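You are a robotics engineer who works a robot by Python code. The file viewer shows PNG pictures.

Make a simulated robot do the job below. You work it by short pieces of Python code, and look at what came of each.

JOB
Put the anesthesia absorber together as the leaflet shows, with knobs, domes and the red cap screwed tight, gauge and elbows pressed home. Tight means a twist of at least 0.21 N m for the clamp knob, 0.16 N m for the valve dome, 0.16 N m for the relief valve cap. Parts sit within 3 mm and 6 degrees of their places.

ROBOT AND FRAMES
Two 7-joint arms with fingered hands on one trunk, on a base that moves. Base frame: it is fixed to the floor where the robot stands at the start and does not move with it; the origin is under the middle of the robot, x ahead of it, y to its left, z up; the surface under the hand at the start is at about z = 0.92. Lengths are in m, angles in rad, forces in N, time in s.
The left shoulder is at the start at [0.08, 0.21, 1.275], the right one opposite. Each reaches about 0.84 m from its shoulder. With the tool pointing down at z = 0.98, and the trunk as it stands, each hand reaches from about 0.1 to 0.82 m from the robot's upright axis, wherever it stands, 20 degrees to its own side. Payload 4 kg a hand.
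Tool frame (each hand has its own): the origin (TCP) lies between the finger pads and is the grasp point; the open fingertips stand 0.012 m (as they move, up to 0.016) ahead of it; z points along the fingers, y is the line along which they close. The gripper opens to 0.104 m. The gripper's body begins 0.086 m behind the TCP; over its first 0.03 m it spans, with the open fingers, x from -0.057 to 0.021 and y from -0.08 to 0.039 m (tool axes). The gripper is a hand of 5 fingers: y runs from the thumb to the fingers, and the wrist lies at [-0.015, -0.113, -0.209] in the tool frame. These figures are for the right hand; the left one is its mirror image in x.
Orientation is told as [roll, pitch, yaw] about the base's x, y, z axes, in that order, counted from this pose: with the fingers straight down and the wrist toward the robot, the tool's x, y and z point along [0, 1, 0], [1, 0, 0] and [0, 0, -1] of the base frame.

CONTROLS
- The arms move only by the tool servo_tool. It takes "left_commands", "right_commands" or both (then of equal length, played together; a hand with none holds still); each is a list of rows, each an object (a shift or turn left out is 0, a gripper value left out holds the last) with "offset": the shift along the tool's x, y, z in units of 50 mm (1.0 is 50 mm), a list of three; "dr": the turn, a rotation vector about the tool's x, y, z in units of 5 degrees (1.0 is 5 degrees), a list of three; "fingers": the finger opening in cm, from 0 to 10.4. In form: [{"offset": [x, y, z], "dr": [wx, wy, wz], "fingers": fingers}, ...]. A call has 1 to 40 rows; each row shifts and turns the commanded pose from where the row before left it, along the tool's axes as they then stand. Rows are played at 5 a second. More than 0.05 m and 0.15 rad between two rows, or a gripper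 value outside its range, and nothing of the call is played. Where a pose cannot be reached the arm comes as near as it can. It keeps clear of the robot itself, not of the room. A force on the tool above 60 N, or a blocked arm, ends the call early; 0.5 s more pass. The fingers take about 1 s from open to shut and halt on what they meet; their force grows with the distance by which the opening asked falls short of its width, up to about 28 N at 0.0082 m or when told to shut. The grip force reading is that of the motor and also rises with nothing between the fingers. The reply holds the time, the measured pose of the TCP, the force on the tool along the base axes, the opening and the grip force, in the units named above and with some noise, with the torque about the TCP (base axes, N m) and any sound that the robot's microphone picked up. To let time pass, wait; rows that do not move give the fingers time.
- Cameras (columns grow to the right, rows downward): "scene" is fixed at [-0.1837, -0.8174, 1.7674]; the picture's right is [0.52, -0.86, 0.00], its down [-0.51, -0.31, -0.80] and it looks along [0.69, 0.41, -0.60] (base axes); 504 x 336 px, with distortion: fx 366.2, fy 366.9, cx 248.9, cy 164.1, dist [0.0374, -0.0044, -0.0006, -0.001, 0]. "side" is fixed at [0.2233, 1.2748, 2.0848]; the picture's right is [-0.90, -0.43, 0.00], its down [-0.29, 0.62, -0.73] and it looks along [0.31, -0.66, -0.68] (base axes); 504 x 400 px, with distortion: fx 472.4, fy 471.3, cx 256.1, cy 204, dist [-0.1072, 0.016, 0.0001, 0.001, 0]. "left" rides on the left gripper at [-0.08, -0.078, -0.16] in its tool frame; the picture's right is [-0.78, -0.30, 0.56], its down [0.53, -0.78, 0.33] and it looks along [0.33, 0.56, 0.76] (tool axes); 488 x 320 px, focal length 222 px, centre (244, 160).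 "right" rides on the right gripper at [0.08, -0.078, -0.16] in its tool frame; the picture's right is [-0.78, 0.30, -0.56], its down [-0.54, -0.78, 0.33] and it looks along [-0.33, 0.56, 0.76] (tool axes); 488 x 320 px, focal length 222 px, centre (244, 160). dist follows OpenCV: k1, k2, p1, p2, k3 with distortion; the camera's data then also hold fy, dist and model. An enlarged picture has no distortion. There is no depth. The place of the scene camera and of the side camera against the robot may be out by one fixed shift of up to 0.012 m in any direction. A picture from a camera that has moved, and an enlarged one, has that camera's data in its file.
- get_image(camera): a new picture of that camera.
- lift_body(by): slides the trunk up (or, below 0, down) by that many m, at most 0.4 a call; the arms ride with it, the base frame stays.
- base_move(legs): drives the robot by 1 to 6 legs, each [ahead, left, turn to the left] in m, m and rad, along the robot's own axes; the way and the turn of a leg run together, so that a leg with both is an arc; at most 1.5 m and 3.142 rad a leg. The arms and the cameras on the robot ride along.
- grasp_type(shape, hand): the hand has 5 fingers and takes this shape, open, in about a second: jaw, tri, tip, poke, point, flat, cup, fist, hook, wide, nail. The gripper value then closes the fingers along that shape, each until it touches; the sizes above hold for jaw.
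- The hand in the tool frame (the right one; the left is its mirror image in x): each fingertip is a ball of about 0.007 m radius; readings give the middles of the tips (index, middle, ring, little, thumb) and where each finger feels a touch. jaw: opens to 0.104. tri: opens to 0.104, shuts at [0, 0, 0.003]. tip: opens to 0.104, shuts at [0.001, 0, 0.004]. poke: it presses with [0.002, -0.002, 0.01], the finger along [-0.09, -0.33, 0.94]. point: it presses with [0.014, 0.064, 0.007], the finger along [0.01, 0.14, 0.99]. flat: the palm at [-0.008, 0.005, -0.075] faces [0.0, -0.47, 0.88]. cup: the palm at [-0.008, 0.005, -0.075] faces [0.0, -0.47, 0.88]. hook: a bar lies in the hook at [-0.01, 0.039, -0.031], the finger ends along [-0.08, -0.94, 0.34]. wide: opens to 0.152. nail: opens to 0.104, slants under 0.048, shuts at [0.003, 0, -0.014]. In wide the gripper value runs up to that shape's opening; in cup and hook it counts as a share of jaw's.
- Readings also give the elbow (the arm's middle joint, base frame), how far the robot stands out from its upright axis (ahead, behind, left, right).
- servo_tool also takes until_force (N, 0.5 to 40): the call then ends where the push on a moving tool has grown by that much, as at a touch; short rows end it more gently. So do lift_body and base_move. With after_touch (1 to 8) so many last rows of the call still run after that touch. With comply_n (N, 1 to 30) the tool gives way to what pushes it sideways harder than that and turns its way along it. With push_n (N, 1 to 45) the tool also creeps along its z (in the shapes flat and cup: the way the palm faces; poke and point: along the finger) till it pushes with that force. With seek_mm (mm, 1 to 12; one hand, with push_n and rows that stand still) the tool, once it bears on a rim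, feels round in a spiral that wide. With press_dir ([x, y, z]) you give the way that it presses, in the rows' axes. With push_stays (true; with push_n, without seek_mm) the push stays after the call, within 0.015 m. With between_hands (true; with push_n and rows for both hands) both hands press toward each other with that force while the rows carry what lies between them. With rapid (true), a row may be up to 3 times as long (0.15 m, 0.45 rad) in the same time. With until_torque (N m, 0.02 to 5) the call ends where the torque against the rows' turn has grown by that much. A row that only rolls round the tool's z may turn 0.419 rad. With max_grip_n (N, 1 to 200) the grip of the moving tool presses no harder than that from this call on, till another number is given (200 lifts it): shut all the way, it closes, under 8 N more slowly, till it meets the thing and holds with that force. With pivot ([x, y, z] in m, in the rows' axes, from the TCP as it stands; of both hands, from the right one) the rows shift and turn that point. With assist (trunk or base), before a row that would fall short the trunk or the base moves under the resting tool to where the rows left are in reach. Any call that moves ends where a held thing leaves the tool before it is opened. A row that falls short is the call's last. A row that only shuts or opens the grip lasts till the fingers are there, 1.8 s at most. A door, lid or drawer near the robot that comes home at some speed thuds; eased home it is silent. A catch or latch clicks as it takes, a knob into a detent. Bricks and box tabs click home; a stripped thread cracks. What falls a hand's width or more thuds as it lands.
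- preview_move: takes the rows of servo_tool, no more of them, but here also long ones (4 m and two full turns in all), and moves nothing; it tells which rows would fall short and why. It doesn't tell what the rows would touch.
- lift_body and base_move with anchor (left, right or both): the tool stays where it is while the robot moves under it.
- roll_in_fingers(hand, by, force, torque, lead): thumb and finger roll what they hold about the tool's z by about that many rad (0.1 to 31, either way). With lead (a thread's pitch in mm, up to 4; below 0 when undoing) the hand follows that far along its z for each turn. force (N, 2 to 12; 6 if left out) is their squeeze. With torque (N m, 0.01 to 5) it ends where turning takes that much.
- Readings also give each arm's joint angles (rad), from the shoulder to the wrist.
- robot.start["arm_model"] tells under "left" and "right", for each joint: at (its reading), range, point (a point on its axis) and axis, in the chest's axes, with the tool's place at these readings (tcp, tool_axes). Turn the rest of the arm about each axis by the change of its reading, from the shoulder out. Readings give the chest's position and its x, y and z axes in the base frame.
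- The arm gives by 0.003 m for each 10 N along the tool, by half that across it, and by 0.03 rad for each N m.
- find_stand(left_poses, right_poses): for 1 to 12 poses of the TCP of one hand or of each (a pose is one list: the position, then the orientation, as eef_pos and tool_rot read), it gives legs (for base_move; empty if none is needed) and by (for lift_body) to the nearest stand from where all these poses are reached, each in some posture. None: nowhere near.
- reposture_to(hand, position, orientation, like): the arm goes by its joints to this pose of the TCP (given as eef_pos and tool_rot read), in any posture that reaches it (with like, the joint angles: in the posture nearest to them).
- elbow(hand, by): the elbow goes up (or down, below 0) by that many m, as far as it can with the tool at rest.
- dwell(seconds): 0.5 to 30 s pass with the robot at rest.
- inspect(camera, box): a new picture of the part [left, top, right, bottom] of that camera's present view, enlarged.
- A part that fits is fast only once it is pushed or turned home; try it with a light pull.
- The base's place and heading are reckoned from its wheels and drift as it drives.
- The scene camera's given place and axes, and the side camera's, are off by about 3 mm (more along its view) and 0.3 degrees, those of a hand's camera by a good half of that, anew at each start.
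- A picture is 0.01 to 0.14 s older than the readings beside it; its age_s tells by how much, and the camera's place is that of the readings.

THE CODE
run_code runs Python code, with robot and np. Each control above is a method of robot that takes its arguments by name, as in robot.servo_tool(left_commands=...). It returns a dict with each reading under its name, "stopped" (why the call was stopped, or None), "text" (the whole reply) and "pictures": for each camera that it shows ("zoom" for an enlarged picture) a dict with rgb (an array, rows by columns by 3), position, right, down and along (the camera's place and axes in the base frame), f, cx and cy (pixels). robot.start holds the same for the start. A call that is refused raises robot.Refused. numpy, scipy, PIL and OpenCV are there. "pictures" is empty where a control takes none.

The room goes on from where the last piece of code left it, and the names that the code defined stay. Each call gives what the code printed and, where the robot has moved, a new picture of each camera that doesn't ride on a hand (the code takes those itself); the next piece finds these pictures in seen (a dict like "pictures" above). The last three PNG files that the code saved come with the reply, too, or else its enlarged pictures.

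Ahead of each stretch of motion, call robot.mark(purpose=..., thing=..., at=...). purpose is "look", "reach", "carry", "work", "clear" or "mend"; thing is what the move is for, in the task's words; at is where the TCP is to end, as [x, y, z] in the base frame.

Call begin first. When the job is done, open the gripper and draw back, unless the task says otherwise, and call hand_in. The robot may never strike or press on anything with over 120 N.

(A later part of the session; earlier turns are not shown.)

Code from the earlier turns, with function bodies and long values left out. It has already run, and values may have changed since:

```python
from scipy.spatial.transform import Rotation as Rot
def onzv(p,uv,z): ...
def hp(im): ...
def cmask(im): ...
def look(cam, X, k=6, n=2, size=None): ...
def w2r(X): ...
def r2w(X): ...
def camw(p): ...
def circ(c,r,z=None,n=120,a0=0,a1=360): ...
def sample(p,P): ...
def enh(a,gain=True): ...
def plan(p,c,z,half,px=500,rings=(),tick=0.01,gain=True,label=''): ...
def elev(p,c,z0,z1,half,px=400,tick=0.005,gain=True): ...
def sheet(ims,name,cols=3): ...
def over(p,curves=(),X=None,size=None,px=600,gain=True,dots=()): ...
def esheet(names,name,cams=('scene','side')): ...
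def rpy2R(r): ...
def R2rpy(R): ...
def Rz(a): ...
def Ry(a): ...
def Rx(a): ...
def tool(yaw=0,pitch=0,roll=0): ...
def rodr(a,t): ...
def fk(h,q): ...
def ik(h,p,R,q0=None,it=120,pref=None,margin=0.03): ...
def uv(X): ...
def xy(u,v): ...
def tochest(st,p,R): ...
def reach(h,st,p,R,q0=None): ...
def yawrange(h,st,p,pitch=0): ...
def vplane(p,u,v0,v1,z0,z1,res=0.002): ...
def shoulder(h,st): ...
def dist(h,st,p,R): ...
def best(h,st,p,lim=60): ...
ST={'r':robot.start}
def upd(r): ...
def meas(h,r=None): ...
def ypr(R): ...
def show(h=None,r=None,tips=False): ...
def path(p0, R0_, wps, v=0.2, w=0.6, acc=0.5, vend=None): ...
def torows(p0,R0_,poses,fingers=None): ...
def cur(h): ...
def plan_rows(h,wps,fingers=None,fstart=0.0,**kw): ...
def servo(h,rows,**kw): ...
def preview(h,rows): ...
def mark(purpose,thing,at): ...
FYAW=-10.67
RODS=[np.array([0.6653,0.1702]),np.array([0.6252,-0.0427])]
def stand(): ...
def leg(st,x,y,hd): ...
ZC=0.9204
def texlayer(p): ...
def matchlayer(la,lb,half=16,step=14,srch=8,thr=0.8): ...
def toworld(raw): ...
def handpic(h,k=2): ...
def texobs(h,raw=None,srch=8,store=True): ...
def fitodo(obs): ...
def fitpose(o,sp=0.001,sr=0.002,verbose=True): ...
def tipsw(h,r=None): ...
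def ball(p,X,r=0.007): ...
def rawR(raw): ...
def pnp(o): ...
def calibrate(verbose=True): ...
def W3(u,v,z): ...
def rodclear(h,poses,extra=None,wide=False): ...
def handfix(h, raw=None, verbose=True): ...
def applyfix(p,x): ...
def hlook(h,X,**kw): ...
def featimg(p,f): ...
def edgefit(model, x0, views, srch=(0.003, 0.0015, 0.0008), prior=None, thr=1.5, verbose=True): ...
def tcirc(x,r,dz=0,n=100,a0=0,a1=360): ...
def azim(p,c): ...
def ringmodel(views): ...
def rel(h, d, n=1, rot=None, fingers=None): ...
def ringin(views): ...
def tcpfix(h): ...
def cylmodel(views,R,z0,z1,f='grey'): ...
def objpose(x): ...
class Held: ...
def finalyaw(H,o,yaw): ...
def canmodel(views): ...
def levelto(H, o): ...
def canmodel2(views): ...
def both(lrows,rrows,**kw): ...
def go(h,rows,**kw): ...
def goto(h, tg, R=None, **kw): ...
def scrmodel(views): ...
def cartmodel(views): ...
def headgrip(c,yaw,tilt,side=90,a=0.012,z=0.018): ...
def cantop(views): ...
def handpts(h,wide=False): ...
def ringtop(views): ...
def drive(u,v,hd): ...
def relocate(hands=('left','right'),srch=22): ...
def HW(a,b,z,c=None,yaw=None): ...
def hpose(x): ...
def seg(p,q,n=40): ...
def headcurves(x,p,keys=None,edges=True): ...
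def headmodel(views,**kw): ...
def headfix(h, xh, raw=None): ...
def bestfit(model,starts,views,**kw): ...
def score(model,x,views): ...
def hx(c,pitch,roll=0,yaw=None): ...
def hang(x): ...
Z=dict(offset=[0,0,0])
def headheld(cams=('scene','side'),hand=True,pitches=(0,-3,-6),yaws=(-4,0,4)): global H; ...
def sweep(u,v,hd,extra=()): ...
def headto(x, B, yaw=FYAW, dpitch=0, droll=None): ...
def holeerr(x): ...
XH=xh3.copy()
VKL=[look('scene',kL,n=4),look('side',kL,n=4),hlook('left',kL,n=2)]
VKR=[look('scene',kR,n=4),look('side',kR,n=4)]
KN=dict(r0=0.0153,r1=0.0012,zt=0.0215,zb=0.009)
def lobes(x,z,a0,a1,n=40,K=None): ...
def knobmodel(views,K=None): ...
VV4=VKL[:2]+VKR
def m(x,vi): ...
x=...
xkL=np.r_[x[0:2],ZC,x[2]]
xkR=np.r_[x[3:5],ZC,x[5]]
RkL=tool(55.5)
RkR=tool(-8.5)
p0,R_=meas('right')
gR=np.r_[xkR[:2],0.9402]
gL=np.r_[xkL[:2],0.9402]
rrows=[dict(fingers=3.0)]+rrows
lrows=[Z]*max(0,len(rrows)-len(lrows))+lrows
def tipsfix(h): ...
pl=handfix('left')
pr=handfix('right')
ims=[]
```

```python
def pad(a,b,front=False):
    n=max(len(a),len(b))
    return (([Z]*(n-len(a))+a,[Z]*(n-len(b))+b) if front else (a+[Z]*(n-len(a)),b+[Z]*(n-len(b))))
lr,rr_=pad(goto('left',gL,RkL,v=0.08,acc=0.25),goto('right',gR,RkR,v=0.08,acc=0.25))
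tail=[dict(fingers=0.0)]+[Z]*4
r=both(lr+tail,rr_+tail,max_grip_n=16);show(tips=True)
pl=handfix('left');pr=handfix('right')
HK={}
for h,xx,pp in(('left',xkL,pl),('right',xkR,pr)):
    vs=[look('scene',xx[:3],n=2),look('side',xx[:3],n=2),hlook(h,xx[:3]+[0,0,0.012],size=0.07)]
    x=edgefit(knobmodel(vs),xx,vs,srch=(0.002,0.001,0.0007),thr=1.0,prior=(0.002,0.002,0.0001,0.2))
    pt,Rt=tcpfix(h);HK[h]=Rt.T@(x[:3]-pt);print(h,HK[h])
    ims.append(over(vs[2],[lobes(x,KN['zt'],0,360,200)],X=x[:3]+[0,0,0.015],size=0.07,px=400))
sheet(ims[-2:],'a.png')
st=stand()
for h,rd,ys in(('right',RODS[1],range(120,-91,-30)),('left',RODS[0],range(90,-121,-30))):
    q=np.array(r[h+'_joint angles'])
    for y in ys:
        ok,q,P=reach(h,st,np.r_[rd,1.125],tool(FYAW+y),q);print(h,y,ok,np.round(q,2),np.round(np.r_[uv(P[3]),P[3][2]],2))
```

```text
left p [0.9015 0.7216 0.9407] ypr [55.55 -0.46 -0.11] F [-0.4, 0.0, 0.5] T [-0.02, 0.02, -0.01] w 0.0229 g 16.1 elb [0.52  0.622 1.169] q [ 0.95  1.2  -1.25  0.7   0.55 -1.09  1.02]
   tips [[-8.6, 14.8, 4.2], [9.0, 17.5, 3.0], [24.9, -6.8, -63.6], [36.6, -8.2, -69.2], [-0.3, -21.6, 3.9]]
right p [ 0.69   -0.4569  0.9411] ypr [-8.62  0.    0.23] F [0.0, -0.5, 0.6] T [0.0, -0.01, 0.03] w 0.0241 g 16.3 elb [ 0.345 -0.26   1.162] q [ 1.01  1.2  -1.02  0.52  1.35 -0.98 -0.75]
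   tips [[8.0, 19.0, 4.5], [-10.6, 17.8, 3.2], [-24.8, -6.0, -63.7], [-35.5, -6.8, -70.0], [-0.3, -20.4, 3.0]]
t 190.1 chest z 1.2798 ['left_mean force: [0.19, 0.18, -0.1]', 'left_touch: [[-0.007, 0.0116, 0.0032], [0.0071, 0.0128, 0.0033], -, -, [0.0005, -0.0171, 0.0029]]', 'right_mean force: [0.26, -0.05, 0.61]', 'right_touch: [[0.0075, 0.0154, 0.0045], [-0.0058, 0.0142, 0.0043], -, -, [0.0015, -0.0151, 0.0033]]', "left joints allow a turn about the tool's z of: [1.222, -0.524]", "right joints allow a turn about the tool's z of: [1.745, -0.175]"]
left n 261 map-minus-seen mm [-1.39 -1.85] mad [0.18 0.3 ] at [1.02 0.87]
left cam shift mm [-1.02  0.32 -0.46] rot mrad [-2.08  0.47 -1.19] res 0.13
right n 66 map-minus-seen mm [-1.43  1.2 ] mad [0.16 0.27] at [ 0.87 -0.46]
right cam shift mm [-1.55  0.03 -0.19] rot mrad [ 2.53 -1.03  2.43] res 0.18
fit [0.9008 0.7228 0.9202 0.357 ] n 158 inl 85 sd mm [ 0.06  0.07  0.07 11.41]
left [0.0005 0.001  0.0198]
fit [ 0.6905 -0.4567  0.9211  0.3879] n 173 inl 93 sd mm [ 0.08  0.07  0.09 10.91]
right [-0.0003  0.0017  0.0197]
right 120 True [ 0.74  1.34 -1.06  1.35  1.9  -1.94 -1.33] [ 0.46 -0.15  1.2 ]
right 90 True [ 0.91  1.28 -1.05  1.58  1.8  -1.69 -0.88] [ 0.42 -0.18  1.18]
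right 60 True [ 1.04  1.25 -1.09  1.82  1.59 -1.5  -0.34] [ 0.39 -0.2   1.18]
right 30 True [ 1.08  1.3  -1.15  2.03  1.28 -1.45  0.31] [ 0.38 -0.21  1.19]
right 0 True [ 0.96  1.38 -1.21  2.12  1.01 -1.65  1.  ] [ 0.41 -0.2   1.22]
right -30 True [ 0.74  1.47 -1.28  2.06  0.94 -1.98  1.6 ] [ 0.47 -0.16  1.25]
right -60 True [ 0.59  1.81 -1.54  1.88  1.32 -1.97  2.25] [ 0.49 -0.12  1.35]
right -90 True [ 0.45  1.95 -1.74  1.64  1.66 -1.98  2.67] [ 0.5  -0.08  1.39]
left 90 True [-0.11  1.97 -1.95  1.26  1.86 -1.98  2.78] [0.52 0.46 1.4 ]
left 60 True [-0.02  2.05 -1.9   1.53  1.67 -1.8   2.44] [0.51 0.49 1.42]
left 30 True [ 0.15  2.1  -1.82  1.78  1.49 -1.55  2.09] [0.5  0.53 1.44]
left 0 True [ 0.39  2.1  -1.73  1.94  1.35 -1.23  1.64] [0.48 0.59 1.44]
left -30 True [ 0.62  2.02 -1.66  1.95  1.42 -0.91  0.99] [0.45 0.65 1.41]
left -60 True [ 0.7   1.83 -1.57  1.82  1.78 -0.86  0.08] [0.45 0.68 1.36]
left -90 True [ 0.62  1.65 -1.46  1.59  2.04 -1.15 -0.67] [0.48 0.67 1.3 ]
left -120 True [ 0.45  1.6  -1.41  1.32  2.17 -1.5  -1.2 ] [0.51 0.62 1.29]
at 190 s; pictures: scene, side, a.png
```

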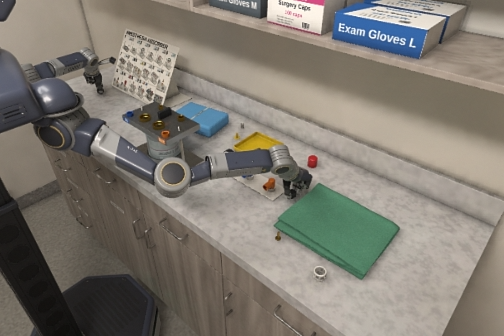

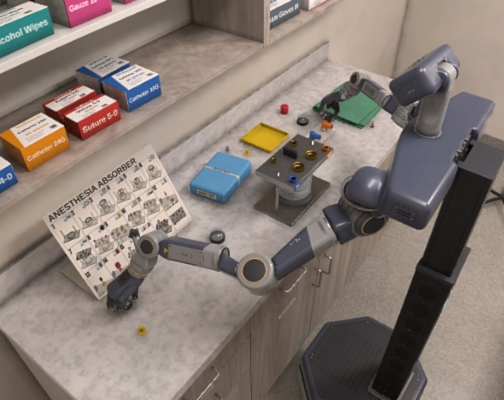

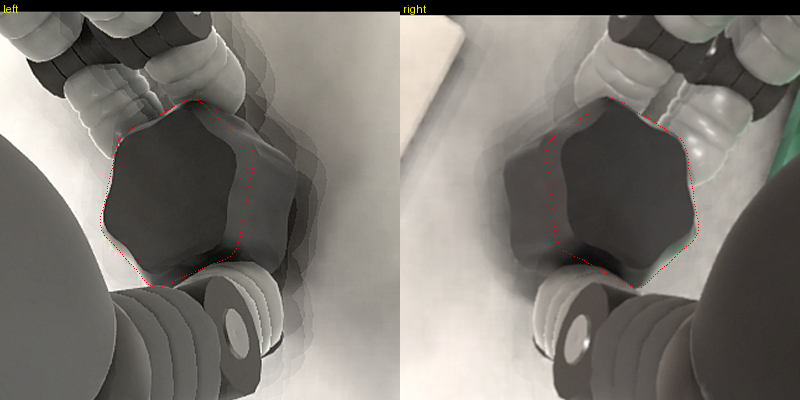

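```python
Rk=tool(FYAW+100)
tg=np.r_[RODS[1],1.113]-Rk@HK['right']
p0,R_=meas('right');mark('carry','clamp knob',tg-[0,0,0.012])
rrows,rposes=plan_rows('right',[(p0+[0,0,0.05],R_),(W3(0.69,-0.12,1.12),tool(FYAW+50)),(tg+[0,-0.03,0.022],Rk),(tg,Rk)],v=0.22,acc=0.35,w=0.7)
p0,R_=meas('left')
lrows,lposes=plan_rows('left',[(p0+[0,0,0.05],R_),(W3(0.64,0.55,1.12),tool(FYAW+30))],v=0.2,acc=0.3)
r=both(lrows,rrows);show(tips=True)
def knobnow(h,zt=None):
    p,Rt=meas(h);return p+Rt@HK[h]
def headfixq(h):
    x=handfix(h);return x
pr=headfix('right',XH);pt,Rt=tcpfix('right');X=pt+Rt@HK['right'];print('by hand camera',X-np.r_[RODS[1],1.1085])
vs=[look('scene',X,n=4),look('side',X,n=4),hlook('right',X,size=0.07)]
sheet([elev(p,RODS[1],1.085,1.15,0.025,px=450) for p in vs],'a.png')
```

```text
left p [0.7351 0.4157 1.1209] ypr [19.23  0.46  0.17] F [0.1, -0.5, -0.6] T [-0.02, -0.01, -0.02] w 0.0229 g 15.9 elb [0.511 0.653 1.224] q [ 1.05  1.4  -1.25  2.    0.89 -1.78  1.24]
   tips [[-8.6, 14.8, 4.2], [9.0, 17.5, 3.0], [24.5, -5.1, -66.3], [37.2, -6.0, -70.4], [-0.3, -21.6, 3.9]]
right p [ 0.6242 -0.0411  1.1293] ypr [89.42  0.4  -0.34] F [0.7, -0.2, -0.2] T [-0.04, 0.01, -0.01] w 0.0231 g 16.1 elb [ 0.382 -0.267  1.226] q [ 0.9   1.41 -1.16  1.5   1.96 -1.68 -1.07]
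   tips [[9.0, 19.1, 4.3], [-8.7, 17.1, 4.5], [-24.4, -5.3, -65.4], [-36.8, -5.8, -71.5], [-0.3, -20.4, 3.0]]
t 194.9 chest z 1.2823 ['left_touch: [[-0.0074, 0.0117, 0.0041], [0.0082, 0.0129, 0.0032], -, -, [0.0016, -0.0173, 0.0022]]', 'right_touch: [[0.0072, 0.0147, 0.0041], [-0.0065, 0.0136, 0.0039], -, -, [0.0005, -0.0151, 0.0026]]', "left joints allow a turn about the tool's z of: [3.142, -0.873]", "right joints allow a turn about the tool's z of: [2.967, -1.396]"]
right head fix mm [-4.1  -1.41  0.02] mrad [-1.69 -7.84  0.21]
by hand camera [-0.0033  0.0014  0.0016]
at 195 s; pictures: scene, side, a.png
```

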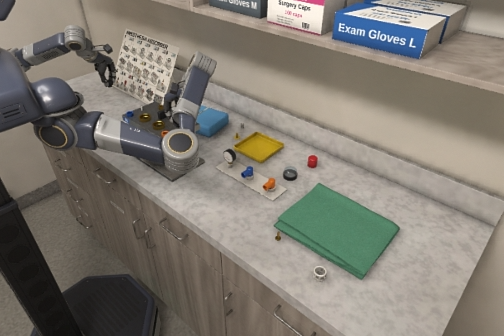

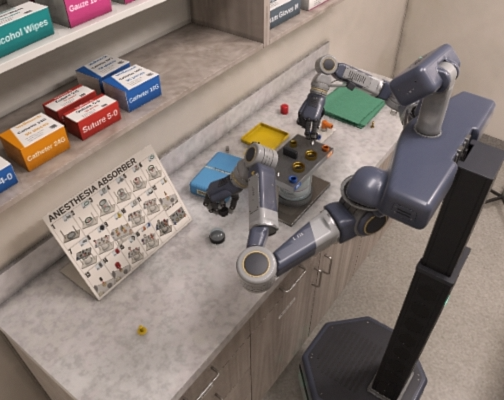

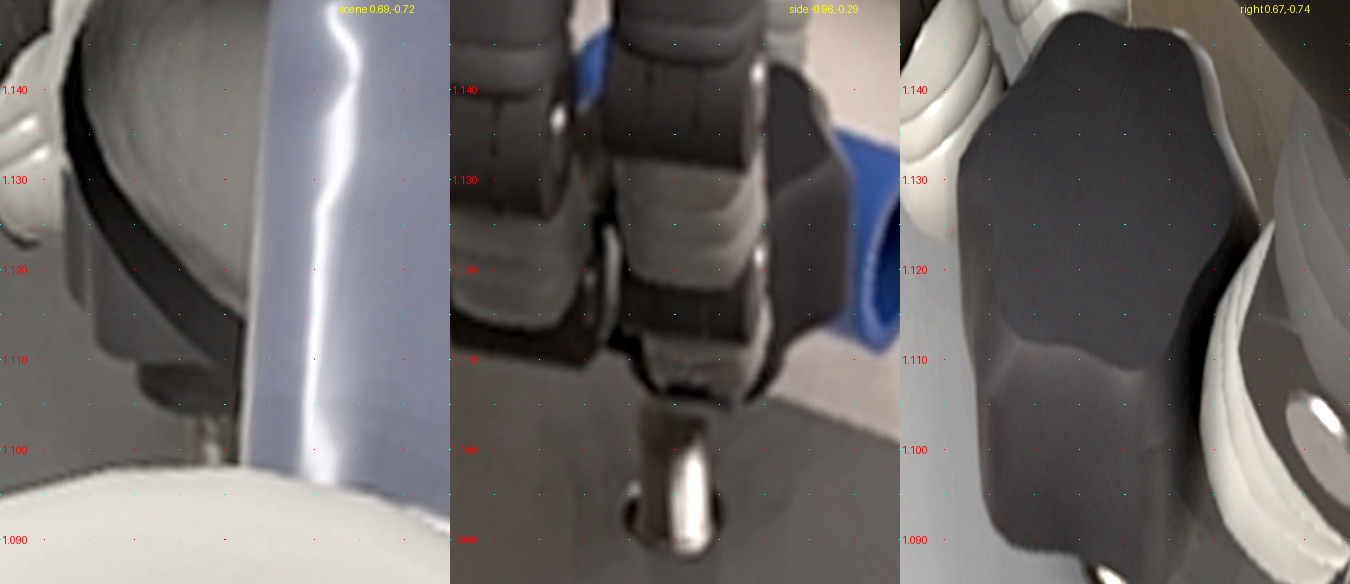

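```python
import inspect as _i
import dis
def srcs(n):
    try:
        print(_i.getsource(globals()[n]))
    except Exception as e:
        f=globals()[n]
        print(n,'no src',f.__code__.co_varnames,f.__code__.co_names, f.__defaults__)
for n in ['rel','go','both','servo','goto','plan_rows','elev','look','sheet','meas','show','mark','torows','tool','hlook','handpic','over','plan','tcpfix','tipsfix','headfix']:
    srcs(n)
show('right',tips=True)
print(ST['r']['right_wrist_force'],ST['r']['right_wrist_torque'],ST['r']["right joints allow a turn about the tool's z of"],ST['r']["left joints allow a turn about the tool's z of"])
X=np.array([RODS[1][0],RODS[1][1],1.115])
ps=look('scene',X,size=0.10); pd=look('side',X,size=0.10)
ims=[elev(ps,RODS[1],1.085,1.155,0.035,px=500),elev(pd,RODS[1],1.085,1.155,0.035,px=500)]
sheet(ims,'a.png',cols=2)
```

```text
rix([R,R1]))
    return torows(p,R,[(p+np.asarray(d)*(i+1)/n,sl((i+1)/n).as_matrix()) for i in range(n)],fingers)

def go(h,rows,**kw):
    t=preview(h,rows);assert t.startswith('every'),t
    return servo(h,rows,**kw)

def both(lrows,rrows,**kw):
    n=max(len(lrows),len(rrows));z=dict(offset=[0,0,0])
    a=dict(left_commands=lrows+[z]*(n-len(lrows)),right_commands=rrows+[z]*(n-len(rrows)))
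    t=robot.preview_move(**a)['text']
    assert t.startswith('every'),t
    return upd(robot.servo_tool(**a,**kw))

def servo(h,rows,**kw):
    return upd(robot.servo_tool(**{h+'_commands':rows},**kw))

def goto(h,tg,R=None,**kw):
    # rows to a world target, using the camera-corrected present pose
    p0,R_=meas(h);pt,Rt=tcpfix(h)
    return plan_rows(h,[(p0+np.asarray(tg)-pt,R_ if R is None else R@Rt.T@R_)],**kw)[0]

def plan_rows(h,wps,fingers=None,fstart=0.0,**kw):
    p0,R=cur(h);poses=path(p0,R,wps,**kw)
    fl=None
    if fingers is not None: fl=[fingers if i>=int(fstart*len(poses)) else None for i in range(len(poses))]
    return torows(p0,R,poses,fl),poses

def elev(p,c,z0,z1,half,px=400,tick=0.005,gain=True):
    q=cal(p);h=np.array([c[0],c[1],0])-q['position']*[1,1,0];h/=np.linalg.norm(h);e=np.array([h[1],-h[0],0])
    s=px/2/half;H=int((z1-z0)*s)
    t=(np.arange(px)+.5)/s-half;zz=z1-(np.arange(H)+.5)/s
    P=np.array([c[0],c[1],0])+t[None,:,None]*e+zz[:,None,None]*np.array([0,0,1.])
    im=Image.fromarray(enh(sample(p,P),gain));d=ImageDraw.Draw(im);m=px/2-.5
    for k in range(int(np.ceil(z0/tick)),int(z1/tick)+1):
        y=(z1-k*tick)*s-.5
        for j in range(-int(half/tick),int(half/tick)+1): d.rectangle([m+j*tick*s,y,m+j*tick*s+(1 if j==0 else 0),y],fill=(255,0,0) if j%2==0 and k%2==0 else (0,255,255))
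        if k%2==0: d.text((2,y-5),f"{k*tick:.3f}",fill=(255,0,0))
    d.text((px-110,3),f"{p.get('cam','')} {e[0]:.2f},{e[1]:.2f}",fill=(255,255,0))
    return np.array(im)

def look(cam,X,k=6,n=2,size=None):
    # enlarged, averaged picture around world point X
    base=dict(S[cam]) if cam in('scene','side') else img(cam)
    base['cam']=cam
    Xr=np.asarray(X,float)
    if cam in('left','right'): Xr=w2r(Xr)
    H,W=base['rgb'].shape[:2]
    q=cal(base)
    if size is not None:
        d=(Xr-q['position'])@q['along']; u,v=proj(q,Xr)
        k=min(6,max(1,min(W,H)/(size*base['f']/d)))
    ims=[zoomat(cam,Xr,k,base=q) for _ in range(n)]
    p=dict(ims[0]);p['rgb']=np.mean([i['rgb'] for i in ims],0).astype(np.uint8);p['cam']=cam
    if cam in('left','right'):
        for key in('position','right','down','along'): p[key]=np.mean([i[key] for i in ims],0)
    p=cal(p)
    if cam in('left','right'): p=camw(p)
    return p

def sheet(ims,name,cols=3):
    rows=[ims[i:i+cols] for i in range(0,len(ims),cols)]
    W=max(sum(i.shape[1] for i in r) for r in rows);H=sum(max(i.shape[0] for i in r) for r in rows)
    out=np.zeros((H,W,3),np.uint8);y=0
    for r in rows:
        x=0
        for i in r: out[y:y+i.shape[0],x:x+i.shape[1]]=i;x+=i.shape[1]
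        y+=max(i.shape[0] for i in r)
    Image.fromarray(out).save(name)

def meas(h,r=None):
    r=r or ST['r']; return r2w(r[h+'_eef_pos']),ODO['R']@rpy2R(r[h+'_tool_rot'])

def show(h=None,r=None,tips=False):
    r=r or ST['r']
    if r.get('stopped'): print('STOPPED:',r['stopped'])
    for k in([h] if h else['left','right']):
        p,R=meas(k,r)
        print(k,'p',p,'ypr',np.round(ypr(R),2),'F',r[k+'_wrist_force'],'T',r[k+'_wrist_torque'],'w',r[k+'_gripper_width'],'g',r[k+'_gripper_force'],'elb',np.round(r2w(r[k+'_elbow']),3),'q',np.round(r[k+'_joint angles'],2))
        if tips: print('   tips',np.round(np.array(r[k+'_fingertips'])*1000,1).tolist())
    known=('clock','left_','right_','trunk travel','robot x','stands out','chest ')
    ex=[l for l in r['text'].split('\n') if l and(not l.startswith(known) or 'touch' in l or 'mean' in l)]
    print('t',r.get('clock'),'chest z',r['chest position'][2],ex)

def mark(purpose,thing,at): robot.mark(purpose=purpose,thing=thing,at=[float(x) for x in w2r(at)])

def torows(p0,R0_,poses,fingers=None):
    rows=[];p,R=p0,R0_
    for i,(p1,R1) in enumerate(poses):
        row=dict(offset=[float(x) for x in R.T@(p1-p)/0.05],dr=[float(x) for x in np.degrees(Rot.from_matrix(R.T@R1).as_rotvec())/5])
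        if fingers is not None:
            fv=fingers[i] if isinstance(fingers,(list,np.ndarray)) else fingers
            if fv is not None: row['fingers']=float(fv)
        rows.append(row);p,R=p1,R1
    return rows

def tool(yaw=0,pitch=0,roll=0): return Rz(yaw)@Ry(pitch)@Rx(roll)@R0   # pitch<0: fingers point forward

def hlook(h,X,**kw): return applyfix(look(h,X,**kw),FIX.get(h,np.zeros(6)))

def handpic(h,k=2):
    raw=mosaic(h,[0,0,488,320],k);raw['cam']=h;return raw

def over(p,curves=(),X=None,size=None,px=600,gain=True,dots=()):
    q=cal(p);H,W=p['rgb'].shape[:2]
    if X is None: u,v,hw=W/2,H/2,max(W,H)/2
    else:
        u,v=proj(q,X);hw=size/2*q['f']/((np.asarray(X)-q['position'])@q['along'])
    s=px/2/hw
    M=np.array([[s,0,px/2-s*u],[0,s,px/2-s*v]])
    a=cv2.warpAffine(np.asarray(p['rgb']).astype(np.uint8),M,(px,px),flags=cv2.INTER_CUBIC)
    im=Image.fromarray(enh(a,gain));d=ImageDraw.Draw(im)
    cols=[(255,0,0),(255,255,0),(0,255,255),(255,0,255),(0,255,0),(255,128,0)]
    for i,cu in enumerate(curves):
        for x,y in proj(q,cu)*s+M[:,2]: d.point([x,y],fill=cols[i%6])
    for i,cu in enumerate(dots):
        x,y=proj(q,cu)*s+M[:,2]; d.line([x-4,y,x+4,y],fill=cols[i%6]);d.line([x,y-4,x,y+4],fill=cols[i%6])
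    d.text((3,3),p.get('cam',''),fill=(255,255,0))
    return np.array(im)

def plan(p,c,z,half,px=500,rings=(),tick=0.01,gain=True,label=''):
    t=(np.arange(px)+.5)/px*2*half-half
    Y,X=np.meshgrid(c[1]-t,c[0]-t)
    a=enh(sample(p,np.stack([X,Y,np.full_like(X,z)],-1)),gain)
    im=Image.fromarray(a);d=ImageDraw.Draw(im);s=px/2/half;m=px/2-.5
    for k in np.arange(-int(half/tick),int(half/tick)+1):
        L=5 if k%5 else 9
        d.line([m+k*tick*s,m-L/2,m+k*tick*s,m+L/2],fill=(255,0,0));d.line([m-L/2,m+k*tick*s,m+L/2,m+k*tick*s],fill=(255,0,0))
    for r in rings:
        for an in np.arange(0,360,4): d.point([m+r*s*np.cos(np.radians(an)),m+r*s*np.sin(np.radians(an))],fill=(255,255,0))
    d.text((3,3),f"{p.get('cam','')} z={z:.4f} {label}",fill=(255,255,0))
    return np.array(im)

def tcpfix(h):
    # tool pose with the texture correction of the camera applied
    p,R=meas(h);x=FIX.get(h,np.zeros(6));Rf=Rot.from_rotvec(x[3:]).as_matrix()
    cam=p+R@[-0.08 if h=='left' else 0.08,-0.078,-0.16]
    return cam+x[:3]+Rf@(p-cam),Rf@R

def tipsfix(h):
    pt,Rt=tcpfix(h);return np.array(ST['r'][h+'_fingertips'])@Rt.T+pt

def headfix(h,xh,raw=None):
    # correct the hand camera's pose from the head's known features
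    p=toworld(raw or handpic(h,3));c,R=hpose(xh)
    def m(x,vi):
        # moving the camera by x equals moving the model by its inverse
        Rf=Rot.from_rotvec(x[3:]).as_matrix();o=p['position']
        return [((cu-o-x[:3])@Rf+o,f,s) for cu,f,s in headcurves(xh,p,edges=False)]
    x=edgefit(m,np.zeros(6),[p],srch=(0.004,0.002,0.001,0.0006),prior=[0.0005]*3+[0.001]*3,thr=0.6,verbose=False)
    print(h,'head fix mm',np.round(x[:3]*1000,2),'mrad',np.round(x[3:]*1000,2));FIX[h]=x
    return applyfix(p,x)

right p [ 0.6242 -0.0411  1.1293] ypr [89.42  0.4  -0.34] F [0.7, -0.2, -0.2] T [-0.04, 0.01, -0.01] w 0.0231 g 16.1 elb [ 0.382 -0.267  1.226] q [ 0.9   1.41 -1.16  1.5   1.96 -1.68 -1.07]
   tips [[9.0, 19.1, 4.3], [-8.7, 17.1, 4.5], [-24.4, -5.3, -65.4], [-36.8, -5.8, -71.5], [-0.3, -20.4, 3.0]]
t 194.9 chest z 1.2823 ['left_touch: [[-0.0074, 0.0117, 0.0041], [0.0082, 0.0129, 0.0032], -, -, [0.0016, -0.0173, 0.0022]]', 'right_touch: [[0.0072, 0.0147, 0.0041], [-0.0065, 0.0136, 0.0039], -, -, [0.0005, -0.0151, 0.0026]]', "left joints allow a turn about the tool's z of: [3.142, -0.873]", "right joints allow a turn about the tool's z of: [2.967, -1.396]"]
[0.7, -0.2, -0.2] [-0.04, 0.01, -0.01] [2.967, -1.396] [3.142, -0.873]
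at 195 s; pictures: a.png
```

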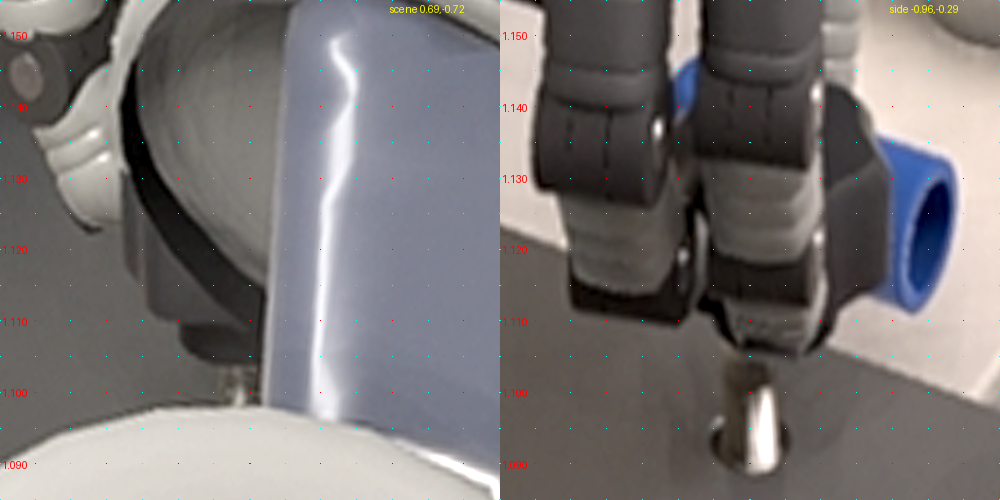

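```python
mark('carry','clamp knob',[RODS[1][0],RODS[1][1],1.127])
r=servo('right',rel('right',[0.0028,0.0007,0.0])+[Z])
show('right')
ps=look('scene',X,size=0.10); pd=look('side',X,size=0.10)
ph=look('right',X,size=0.08)
ims=[elev(ps,RODS[1],1.085,1.155,0.035,px=500),elev(pd,RODS[1],1.085,1.155,0.035,px=500),over(ph,X=X,size=0.08,px=500)]
sheet(ims,'a.png',cols=3)
```

```text
right p [ 0.6271 -0.0437  1.1299] ypr [89.42  0.4  -0.34] F [-0.3, 0.3, -0.9] T [0.02, -0.01, -0.02] w 0.0231 g 15.8 elb [ 0.381 -0.264  1.229] q [ 0.89  1.41 -1.16  1.49  1.96 -1.68 -1.07]
t 195.9 chest z 1.2824 ['left_touch: [[-0.0067, 0.0117, 0.0042], [0.0083, 0.0124, 0.0035], -, -, [0.0014, -0.0167, 0.0032]]', 'right_touch: [[0.0066, 0.0152, 0.0037], [-0.0063, 0.0138, 0.0042], -, -, [0.0009, -0.0147, 0.0033]]', "right joints allow a turn about the tool's z of: [2.967, -1.396]"]
at 196 s; pictures: scene, side, a.png
```

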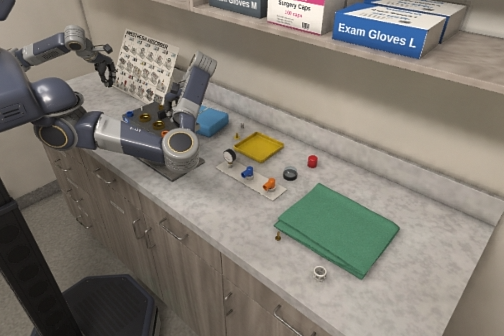

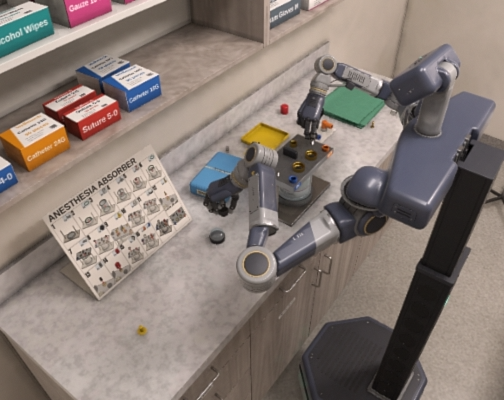

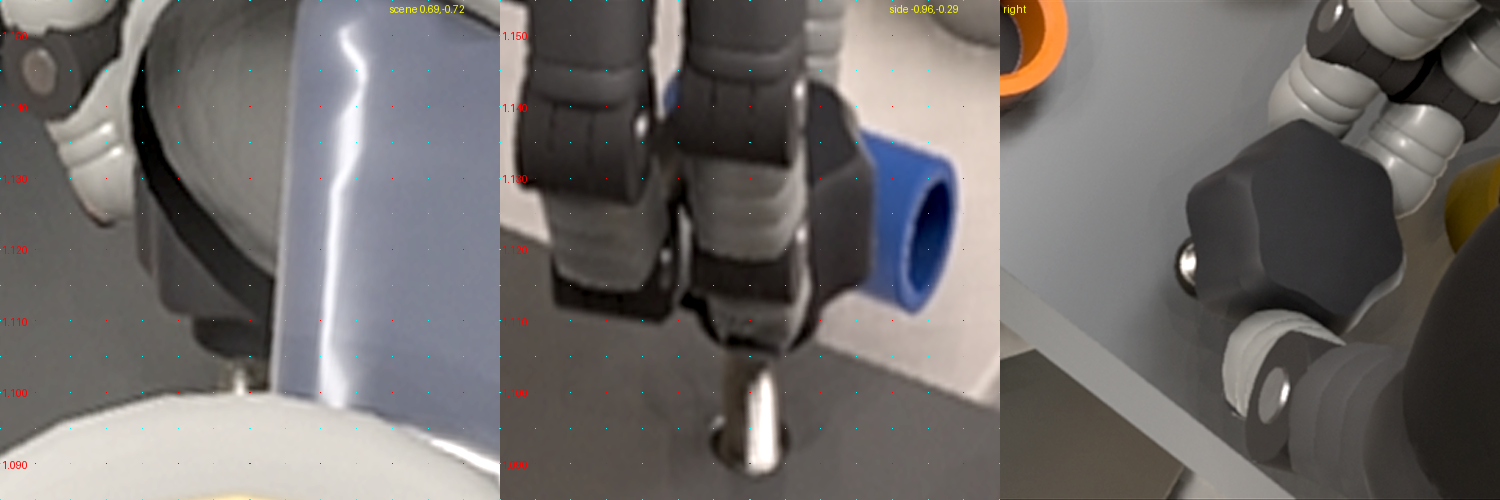

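```python
mark('carry','clamp knob',[RODS[1][0],RODS[1][1],1.115])
r=servo('right',rel('right',[0,0,-0.016],8),until_force=3)
show('right',tips=True)
print(r['text'][-600:])
ps=look('scene',X,size=0.10); pd=look('side',X,size=0.10)
ph=look('right',X,size=0.08)
ims=[elev(ps,RODS[1],1.085,1.155,0.035,px=500),elev(pd,RODS[1],1.085,1.155,0.035,px=500),over(ph,X=X,size=0.08,px=500)]
sheet(ims,'a.png',cols=3)
```

```text
STOPPED: stopped in row 4 (right hand): the force on the tool changed by as much as was asked; the commanded pose now lies on the row's line, as far along as the tool got
right p [ 0.6264 -0.043   1.1281] ypr [89.53  0.34 -0.4 ] F [0.9, 1.4, 0.0] T [-0.02, -0.02, 0.01] w 0.0229 g 15.9 elb [ 0.379 -0.263  1.222] q [ 0.89  1.4  -1.17  1.49  1.95 -1.68 -1.08]
   tips [[9.0, 19.1, 4.3], [-8.7, 17.1, 4.5], [-24.4, -5.3, -65.4], [-36.8, -5.8, -71.5], [-0.3, -20.4, 3.0]]
t 197.2 chest z 1.2823 ['left_touch: [[-0.0073, 0.0115, 0.0038], [0.0089, 0.0127, 0.0029], -, -, [0.0002, -0.0167, 0.0034]]', 'right_touch: [[0.0079, 0.0157, 0.0049], [-0.0046, 0.0141, 0.0049], -, -, [0.0013, -0.015, 0.0032]]', "right joints allow a turn about the tool's z of: [3.142, -1.571]", "stopped in row 4 (right hand): the force on the tool changed by as much as was asked; the commanded pose now lies on the row's line, as far along as the tool got"]
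right_joint angles: [0.894, 1.398, -1.168, 1.492, 1.95, -1.676, -1.077]
right_elbow: [0.3854, -0.2505, 1.2216]
right joints allow a turn about the tool's z of: [3.142, -1.571]
trunk travel left (down, up): [-0.657, 0.183]
robot x, y, heading: [0.2228, 0.2334, -0.175]
stands out: [0.536, 0.27, 0.549, 0.524]
chest position: [0.2254, 0.2369, 1.2823]
chest axes: [[0.9842, -0.177, -0.0026], [0.177, 0.9842, -0.0004], [0.0026, -0.0001, 1.0]]
stopped in row 4 (right hand): the force on the tool changed by as much as was asked; the commanded pose now lies on the row's line, as far along as the tool got
at 197 s; pictures: scene, side, a.png
```

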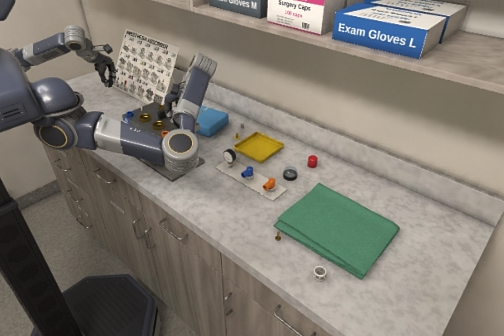

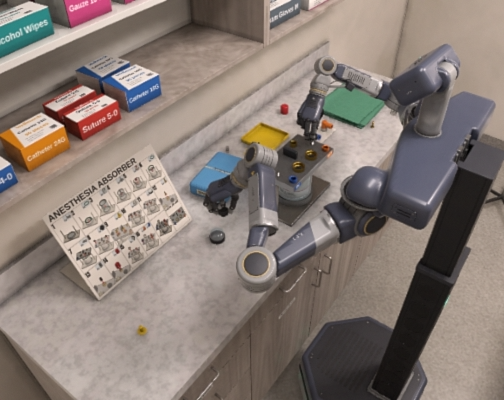

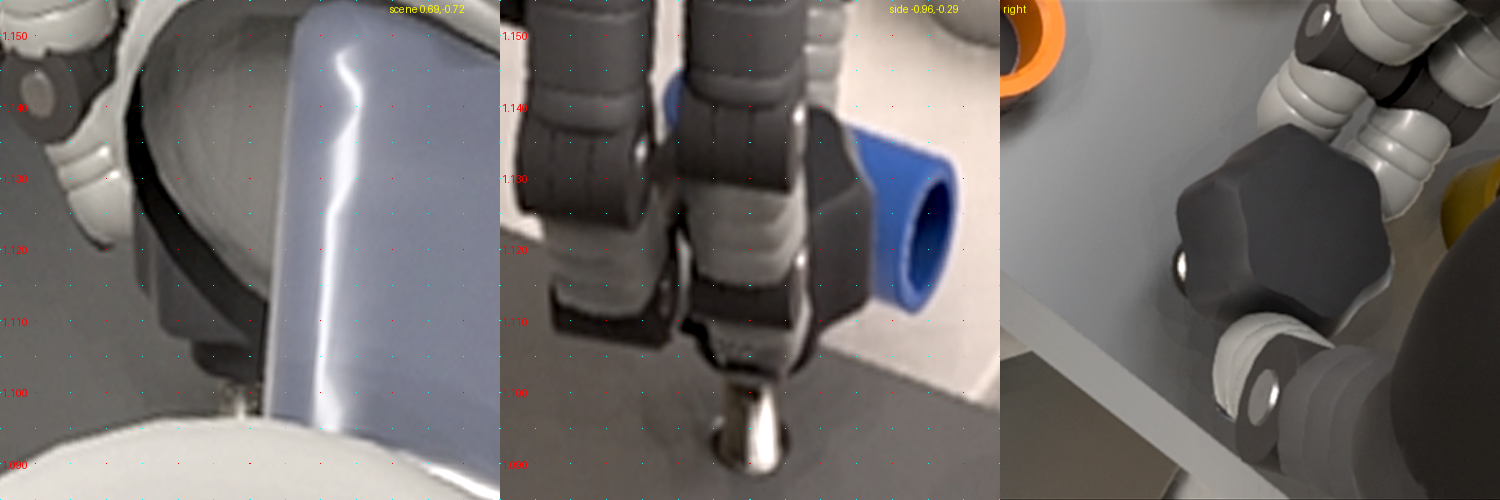

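```python
mark('work','clamp knob',[RODS[1][0],RODS[1][1],1.115])
r=servo('right',[Z,Z,Z],push_n=6,seek_mm=3)
show('right',tips=True)
ps=look('scene',X,size=0.10); pd=look('side',X,size=0.10)
ph=look('right',X,size=0.08)
ims=[elev(ps,RODS[1],1.085,1.155,0.035,px=500),elev(pd,RODS[1],1.085,1.155,0.035,px=500),over(ph,X=X,size=0.08,px=500)]
sheet(ims,'a.png',cols=3)
```

```text
STOPPED: stopped in row 3 (right hand): it sank and bears again, or is held from two sides; the commanded pose is now the measured one
right p [ 0.6291 -0.0424  1.1171] ypr [89.42 -0.29 -0.06] F [-0.6, 1.0, 2.0] T [0.02, 0.04, 0.0] w 0.0231 g 16.2 elb [ 0.38  -0.265  1.215] q [ 0.89  1.37 -1.17  1.49  1.93 -1.67 -1.09]
   tips [[8.4, 19.5, 4.3], [-9.6, 16.9, 4.0], [-25.1, -4.2, -64.7], [-36.8, -5.8, -71.5], [-0.3, -20.4, 3.0]]
t 202.5 chest z 1.2823 ['left_mean force: [0.08, 0.18, -0.28]', 'left_touch: [[-0.008, 0.0116, 0.0041], [0.0069, 0.0141, 0.0039], -, -, [0.001, -0.0157, 0.0031]]', 'right_mean force: [0.76, 1.21, 3.82]', 'right_touch: [[0.0068, 0.0158, 0.0037], [-0.0057, 0.0128, 0.0044], -, -, [0.0008, -0.0148, 0.0031]]', "right joints allow a turn about the tool's z of: [3.84, -1.92]", 'the right tool went since the first touch: [0.0012, 0.0008, -0.0092]', 'stopped in row 3 (right hand): it sank and bears again, or is held from two sides; the commanded pose is now the measured one']
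at 202 s; pictures: scene, side, a.png
```

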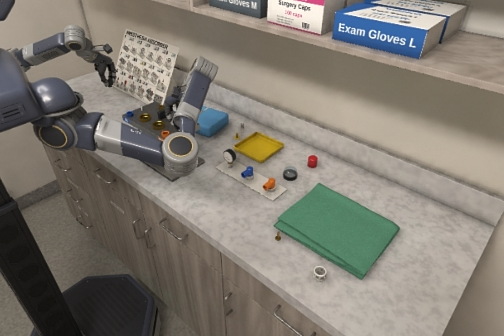

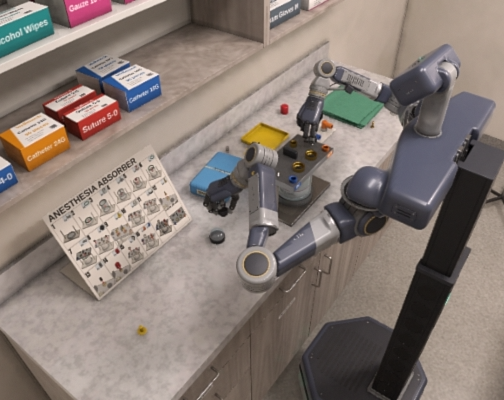

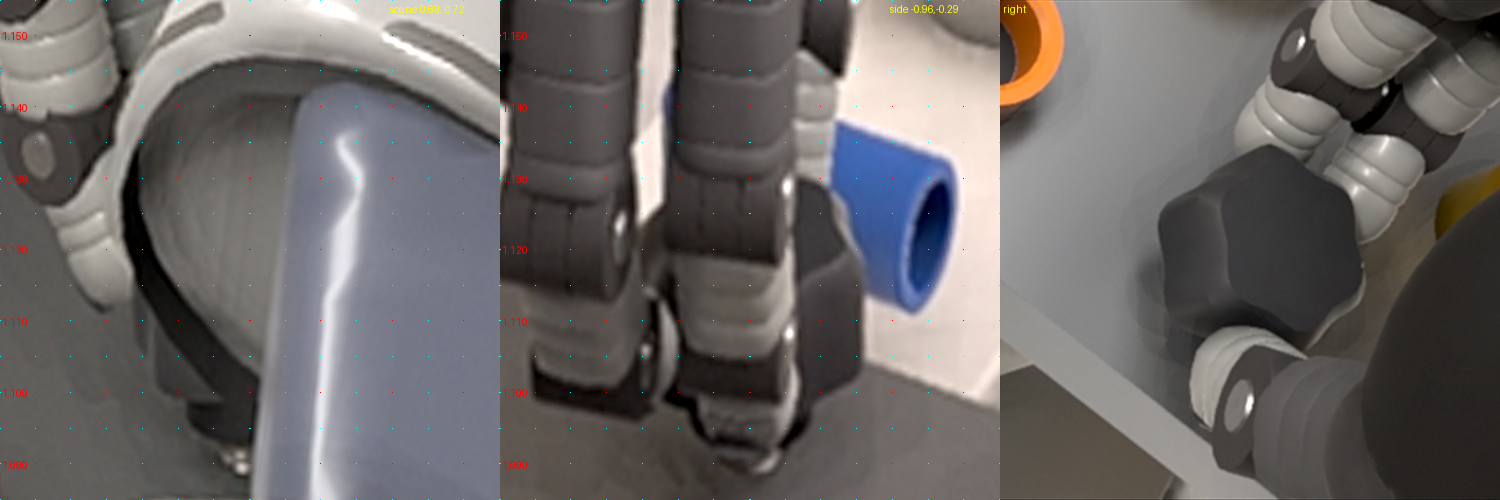

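```python
def spin(deg,n,**extra):
    return [dict(offset=[0,0,0],dr=[0,0,deg/n/5],**extra) for _ in range(n)]
rows=spin(120,15)
print(preview('right',rows))
mark('work','clamp knob',[RODS[1][0],RODS[1][1],1.115])
r=servo('right',rows,push_n=4,until_torque=0.25,pivot=[0,0.0005,0])
show('right',tips=True)
ps=look('scene',X,size=0.10); pd=look('side',X,size=0.10)
ph=look('right',X,size=0.08)
ims=[elev(ps,RODS[1],1.085,1.155,0.035,px=500),elev(pd,RODS[1],1.085,1.155,0.035,px=500),over(ph,X=X,size=0.08,px=500)]
sheet(ims,'a.png',cols=3)
```

```text
every row is in reach
right p [ 0.6249 -0.0434  1.117 ] ypr [-30.79   0.06   0.46] F [-5.9, -5.8, 3.7] T [-0.05, 0.02, 0.05] w 0.0224 g 15.7 elb [ 0.398 -0.26   1.24 ] q [ 0.83  1.44 -1.3   2.1   0.92 -1.83  1.42]
   tips [[8.2, 18.3, 3.7], [-8.9, 15.2, 3.3], [-25.1, -4.2, -64.7], [-36.8, -5.8, -71.5], [-1.4, -21.3, 3.1]]
t 205.9 chest z 1.2819 ['left_touch: [[-0.0079, 0.0129, 0.004], [0.0081, 0.0139, 0.0037], -, -, [0.0014, -0.016, 0.003]]', 'right_touch: [[0.0079, 0.0129, 0.004], [-0.0058, 0.0132, 0.0047], -, -, [0.0004, -0.0174, 0.0033]]', "right joints allow a turn about the tool's z of: [1.571, -4.014]"]
at 206 s; pictures: scene, side, a.png
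```

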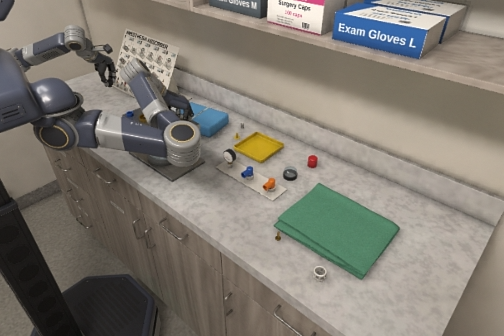

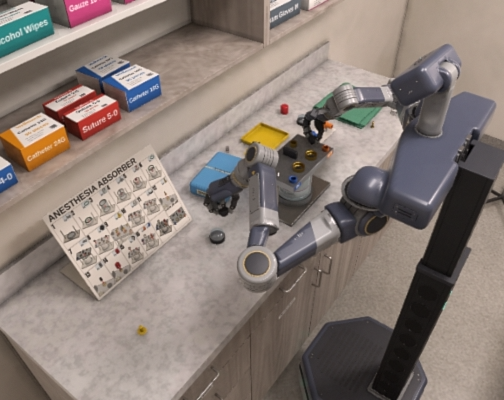

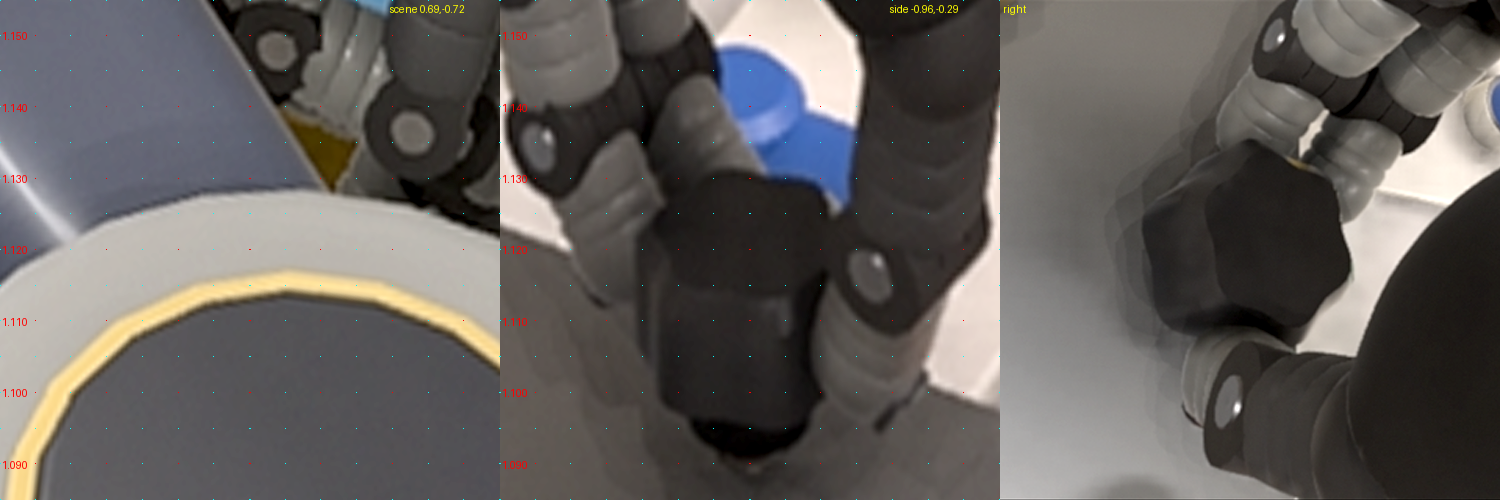

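```python
def regrip(h,deg,opn,pivot,dz=0.0,n=5,shut=0,wait=3):
    rows=[dict(offset=[0,0,0],fingers=opn)]+[dict(offset=[0,0,dz/0.05/n],dr=[0,0,-deg/n/5]) for _ in range(n)]+[dict(offset=[0,0,0],fingers=shut)]+[Z]*wait
    return servo(h,rows,pivot=pivot)
mark('work','clamp knob',[RODS[1][0],RODS[1][1],1.115])
r=regrip('right',120,4.2,[0,0.0005,0],dz=-0.0005,n=6)
show('right',tips=True)
pd=look('side',X,size=0.10)
ph=look('right',X,size=0.08)
ims=[elev(pd,RODS[1],1.085,1.155,0.035,px=500),over(ph,X=X,size=0.08,px=500)]
sheet(ims,'a.png',cols=3)
```

```text
right p [ 0.6284 -0.0414  1.1162] ypr [89.59 -0.52 -0.17] F [1.4, 0.6, 1.7] T [-0.01, 0.03, 0.02] w 0.0234 g 12.9 elb [ 0.388 -0.263  1.206] q [ 0.88  1.33 -1.13  1.49  1.9  -1.7  -1.08]
   tips [[8.8, 19.0, 4.7], [-9.2, 15.4, 2.9], [-24.8, -6.5, -62.3], [-36.4, -7.2, -68.6], [-0.1, -19.8, 2.8]]
t 210.8 chest z 1.2816 ['left_mean force: [0.0, 0.15, 0.19]', 'left_touch: [[-0.0058, 0.0117, 0.0043], [0.0082, 0.0136, 0.004], -, -, [0.001, -0.0168, 0.0026]]', 'right_mean force: [0.86, 0.43, 0.26]', 'right_touch: [[0.008, 0.0146, 0.0042], [-0.006, 0.012, 0.0035], -, -, [0.0012, -0.0147, 0.0028]]', "right joints allow a turn about the tool's z of: [3.84, -1.92]"]
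at 211 s; pictures: scene, side, a.png
```

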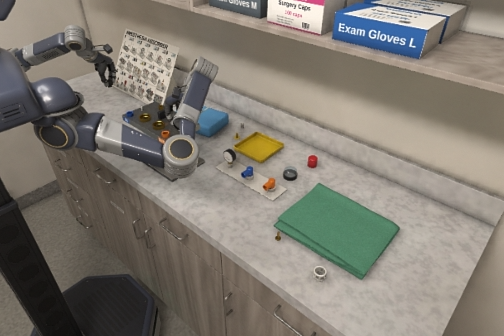

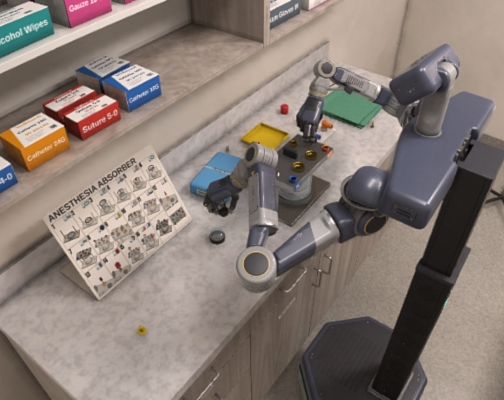

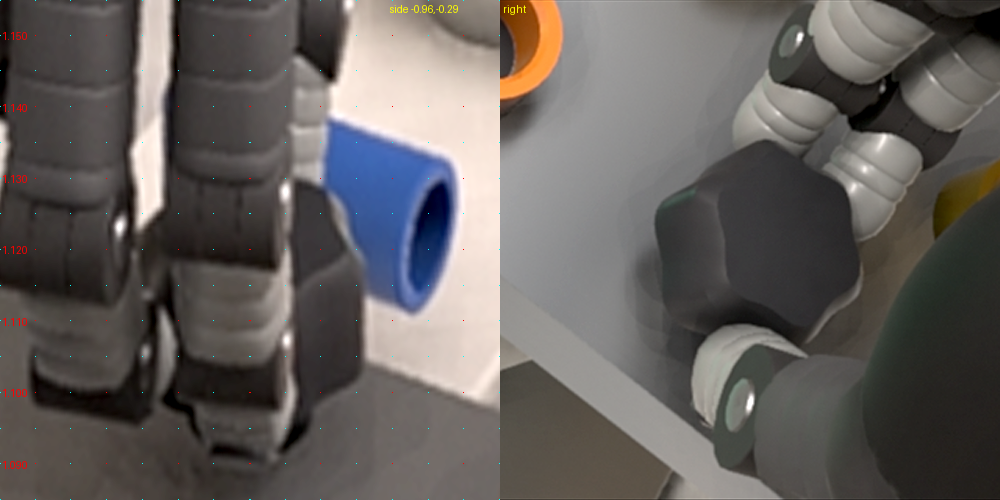

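```python
pd0=pd
r=servo('right',spin(120,10),push_n=3,until_torque=0.25,pivot=[0.0015,0.0,0])
show('right',tips=True)
pd=look('side',X,size=0.10,n=4)
ph=look('right',X,size=0.08)
ims=[elev(pd,RODS[1],1.08,1.135,0.025,px=600),over(ph,X=X,size=0.08,px=500)]
sheet(ims,'a.png',cols=3)
```

```text
right p [ 0.6255 -0.0445  1.1159] ypr [-30.91   0.23   0.46] F [-3.8, -2.2, 3.1] T [0.02, 0.01, 0.02] w 0.0221 g 16.5 elb [ 0.401 -0.254  1.218] q [ 0.82  1.38 -1.26  2.1   0.88 -1.87  1.38]
   tips [[7.5, 18.3, 2.9], [-9.2, 14.7, 3.9], [-25.9, -3.6, -65.2], [-36.8, -4.2, -70.9], [-2.7, -21.6, 2.7]]
t 213.3 chest z 1.2823 ['left_touch: [[-0.0066, 0.0122, 0.0038], [0.0083, 0.0135, 0.0043], -, -, [0.0009, -0.0172, 0.003]]', 'right_touch: [[0.007, 0.0141, 0.0033], [-0.0063, 0.0119, 0.0025], -, -, [0.0003, -0.0162, 0.0031]]', "right joints allow a turn about the tool's z of: [1.571, -4.014]"]
at 213 s; pictures: scene, side, a.png
```

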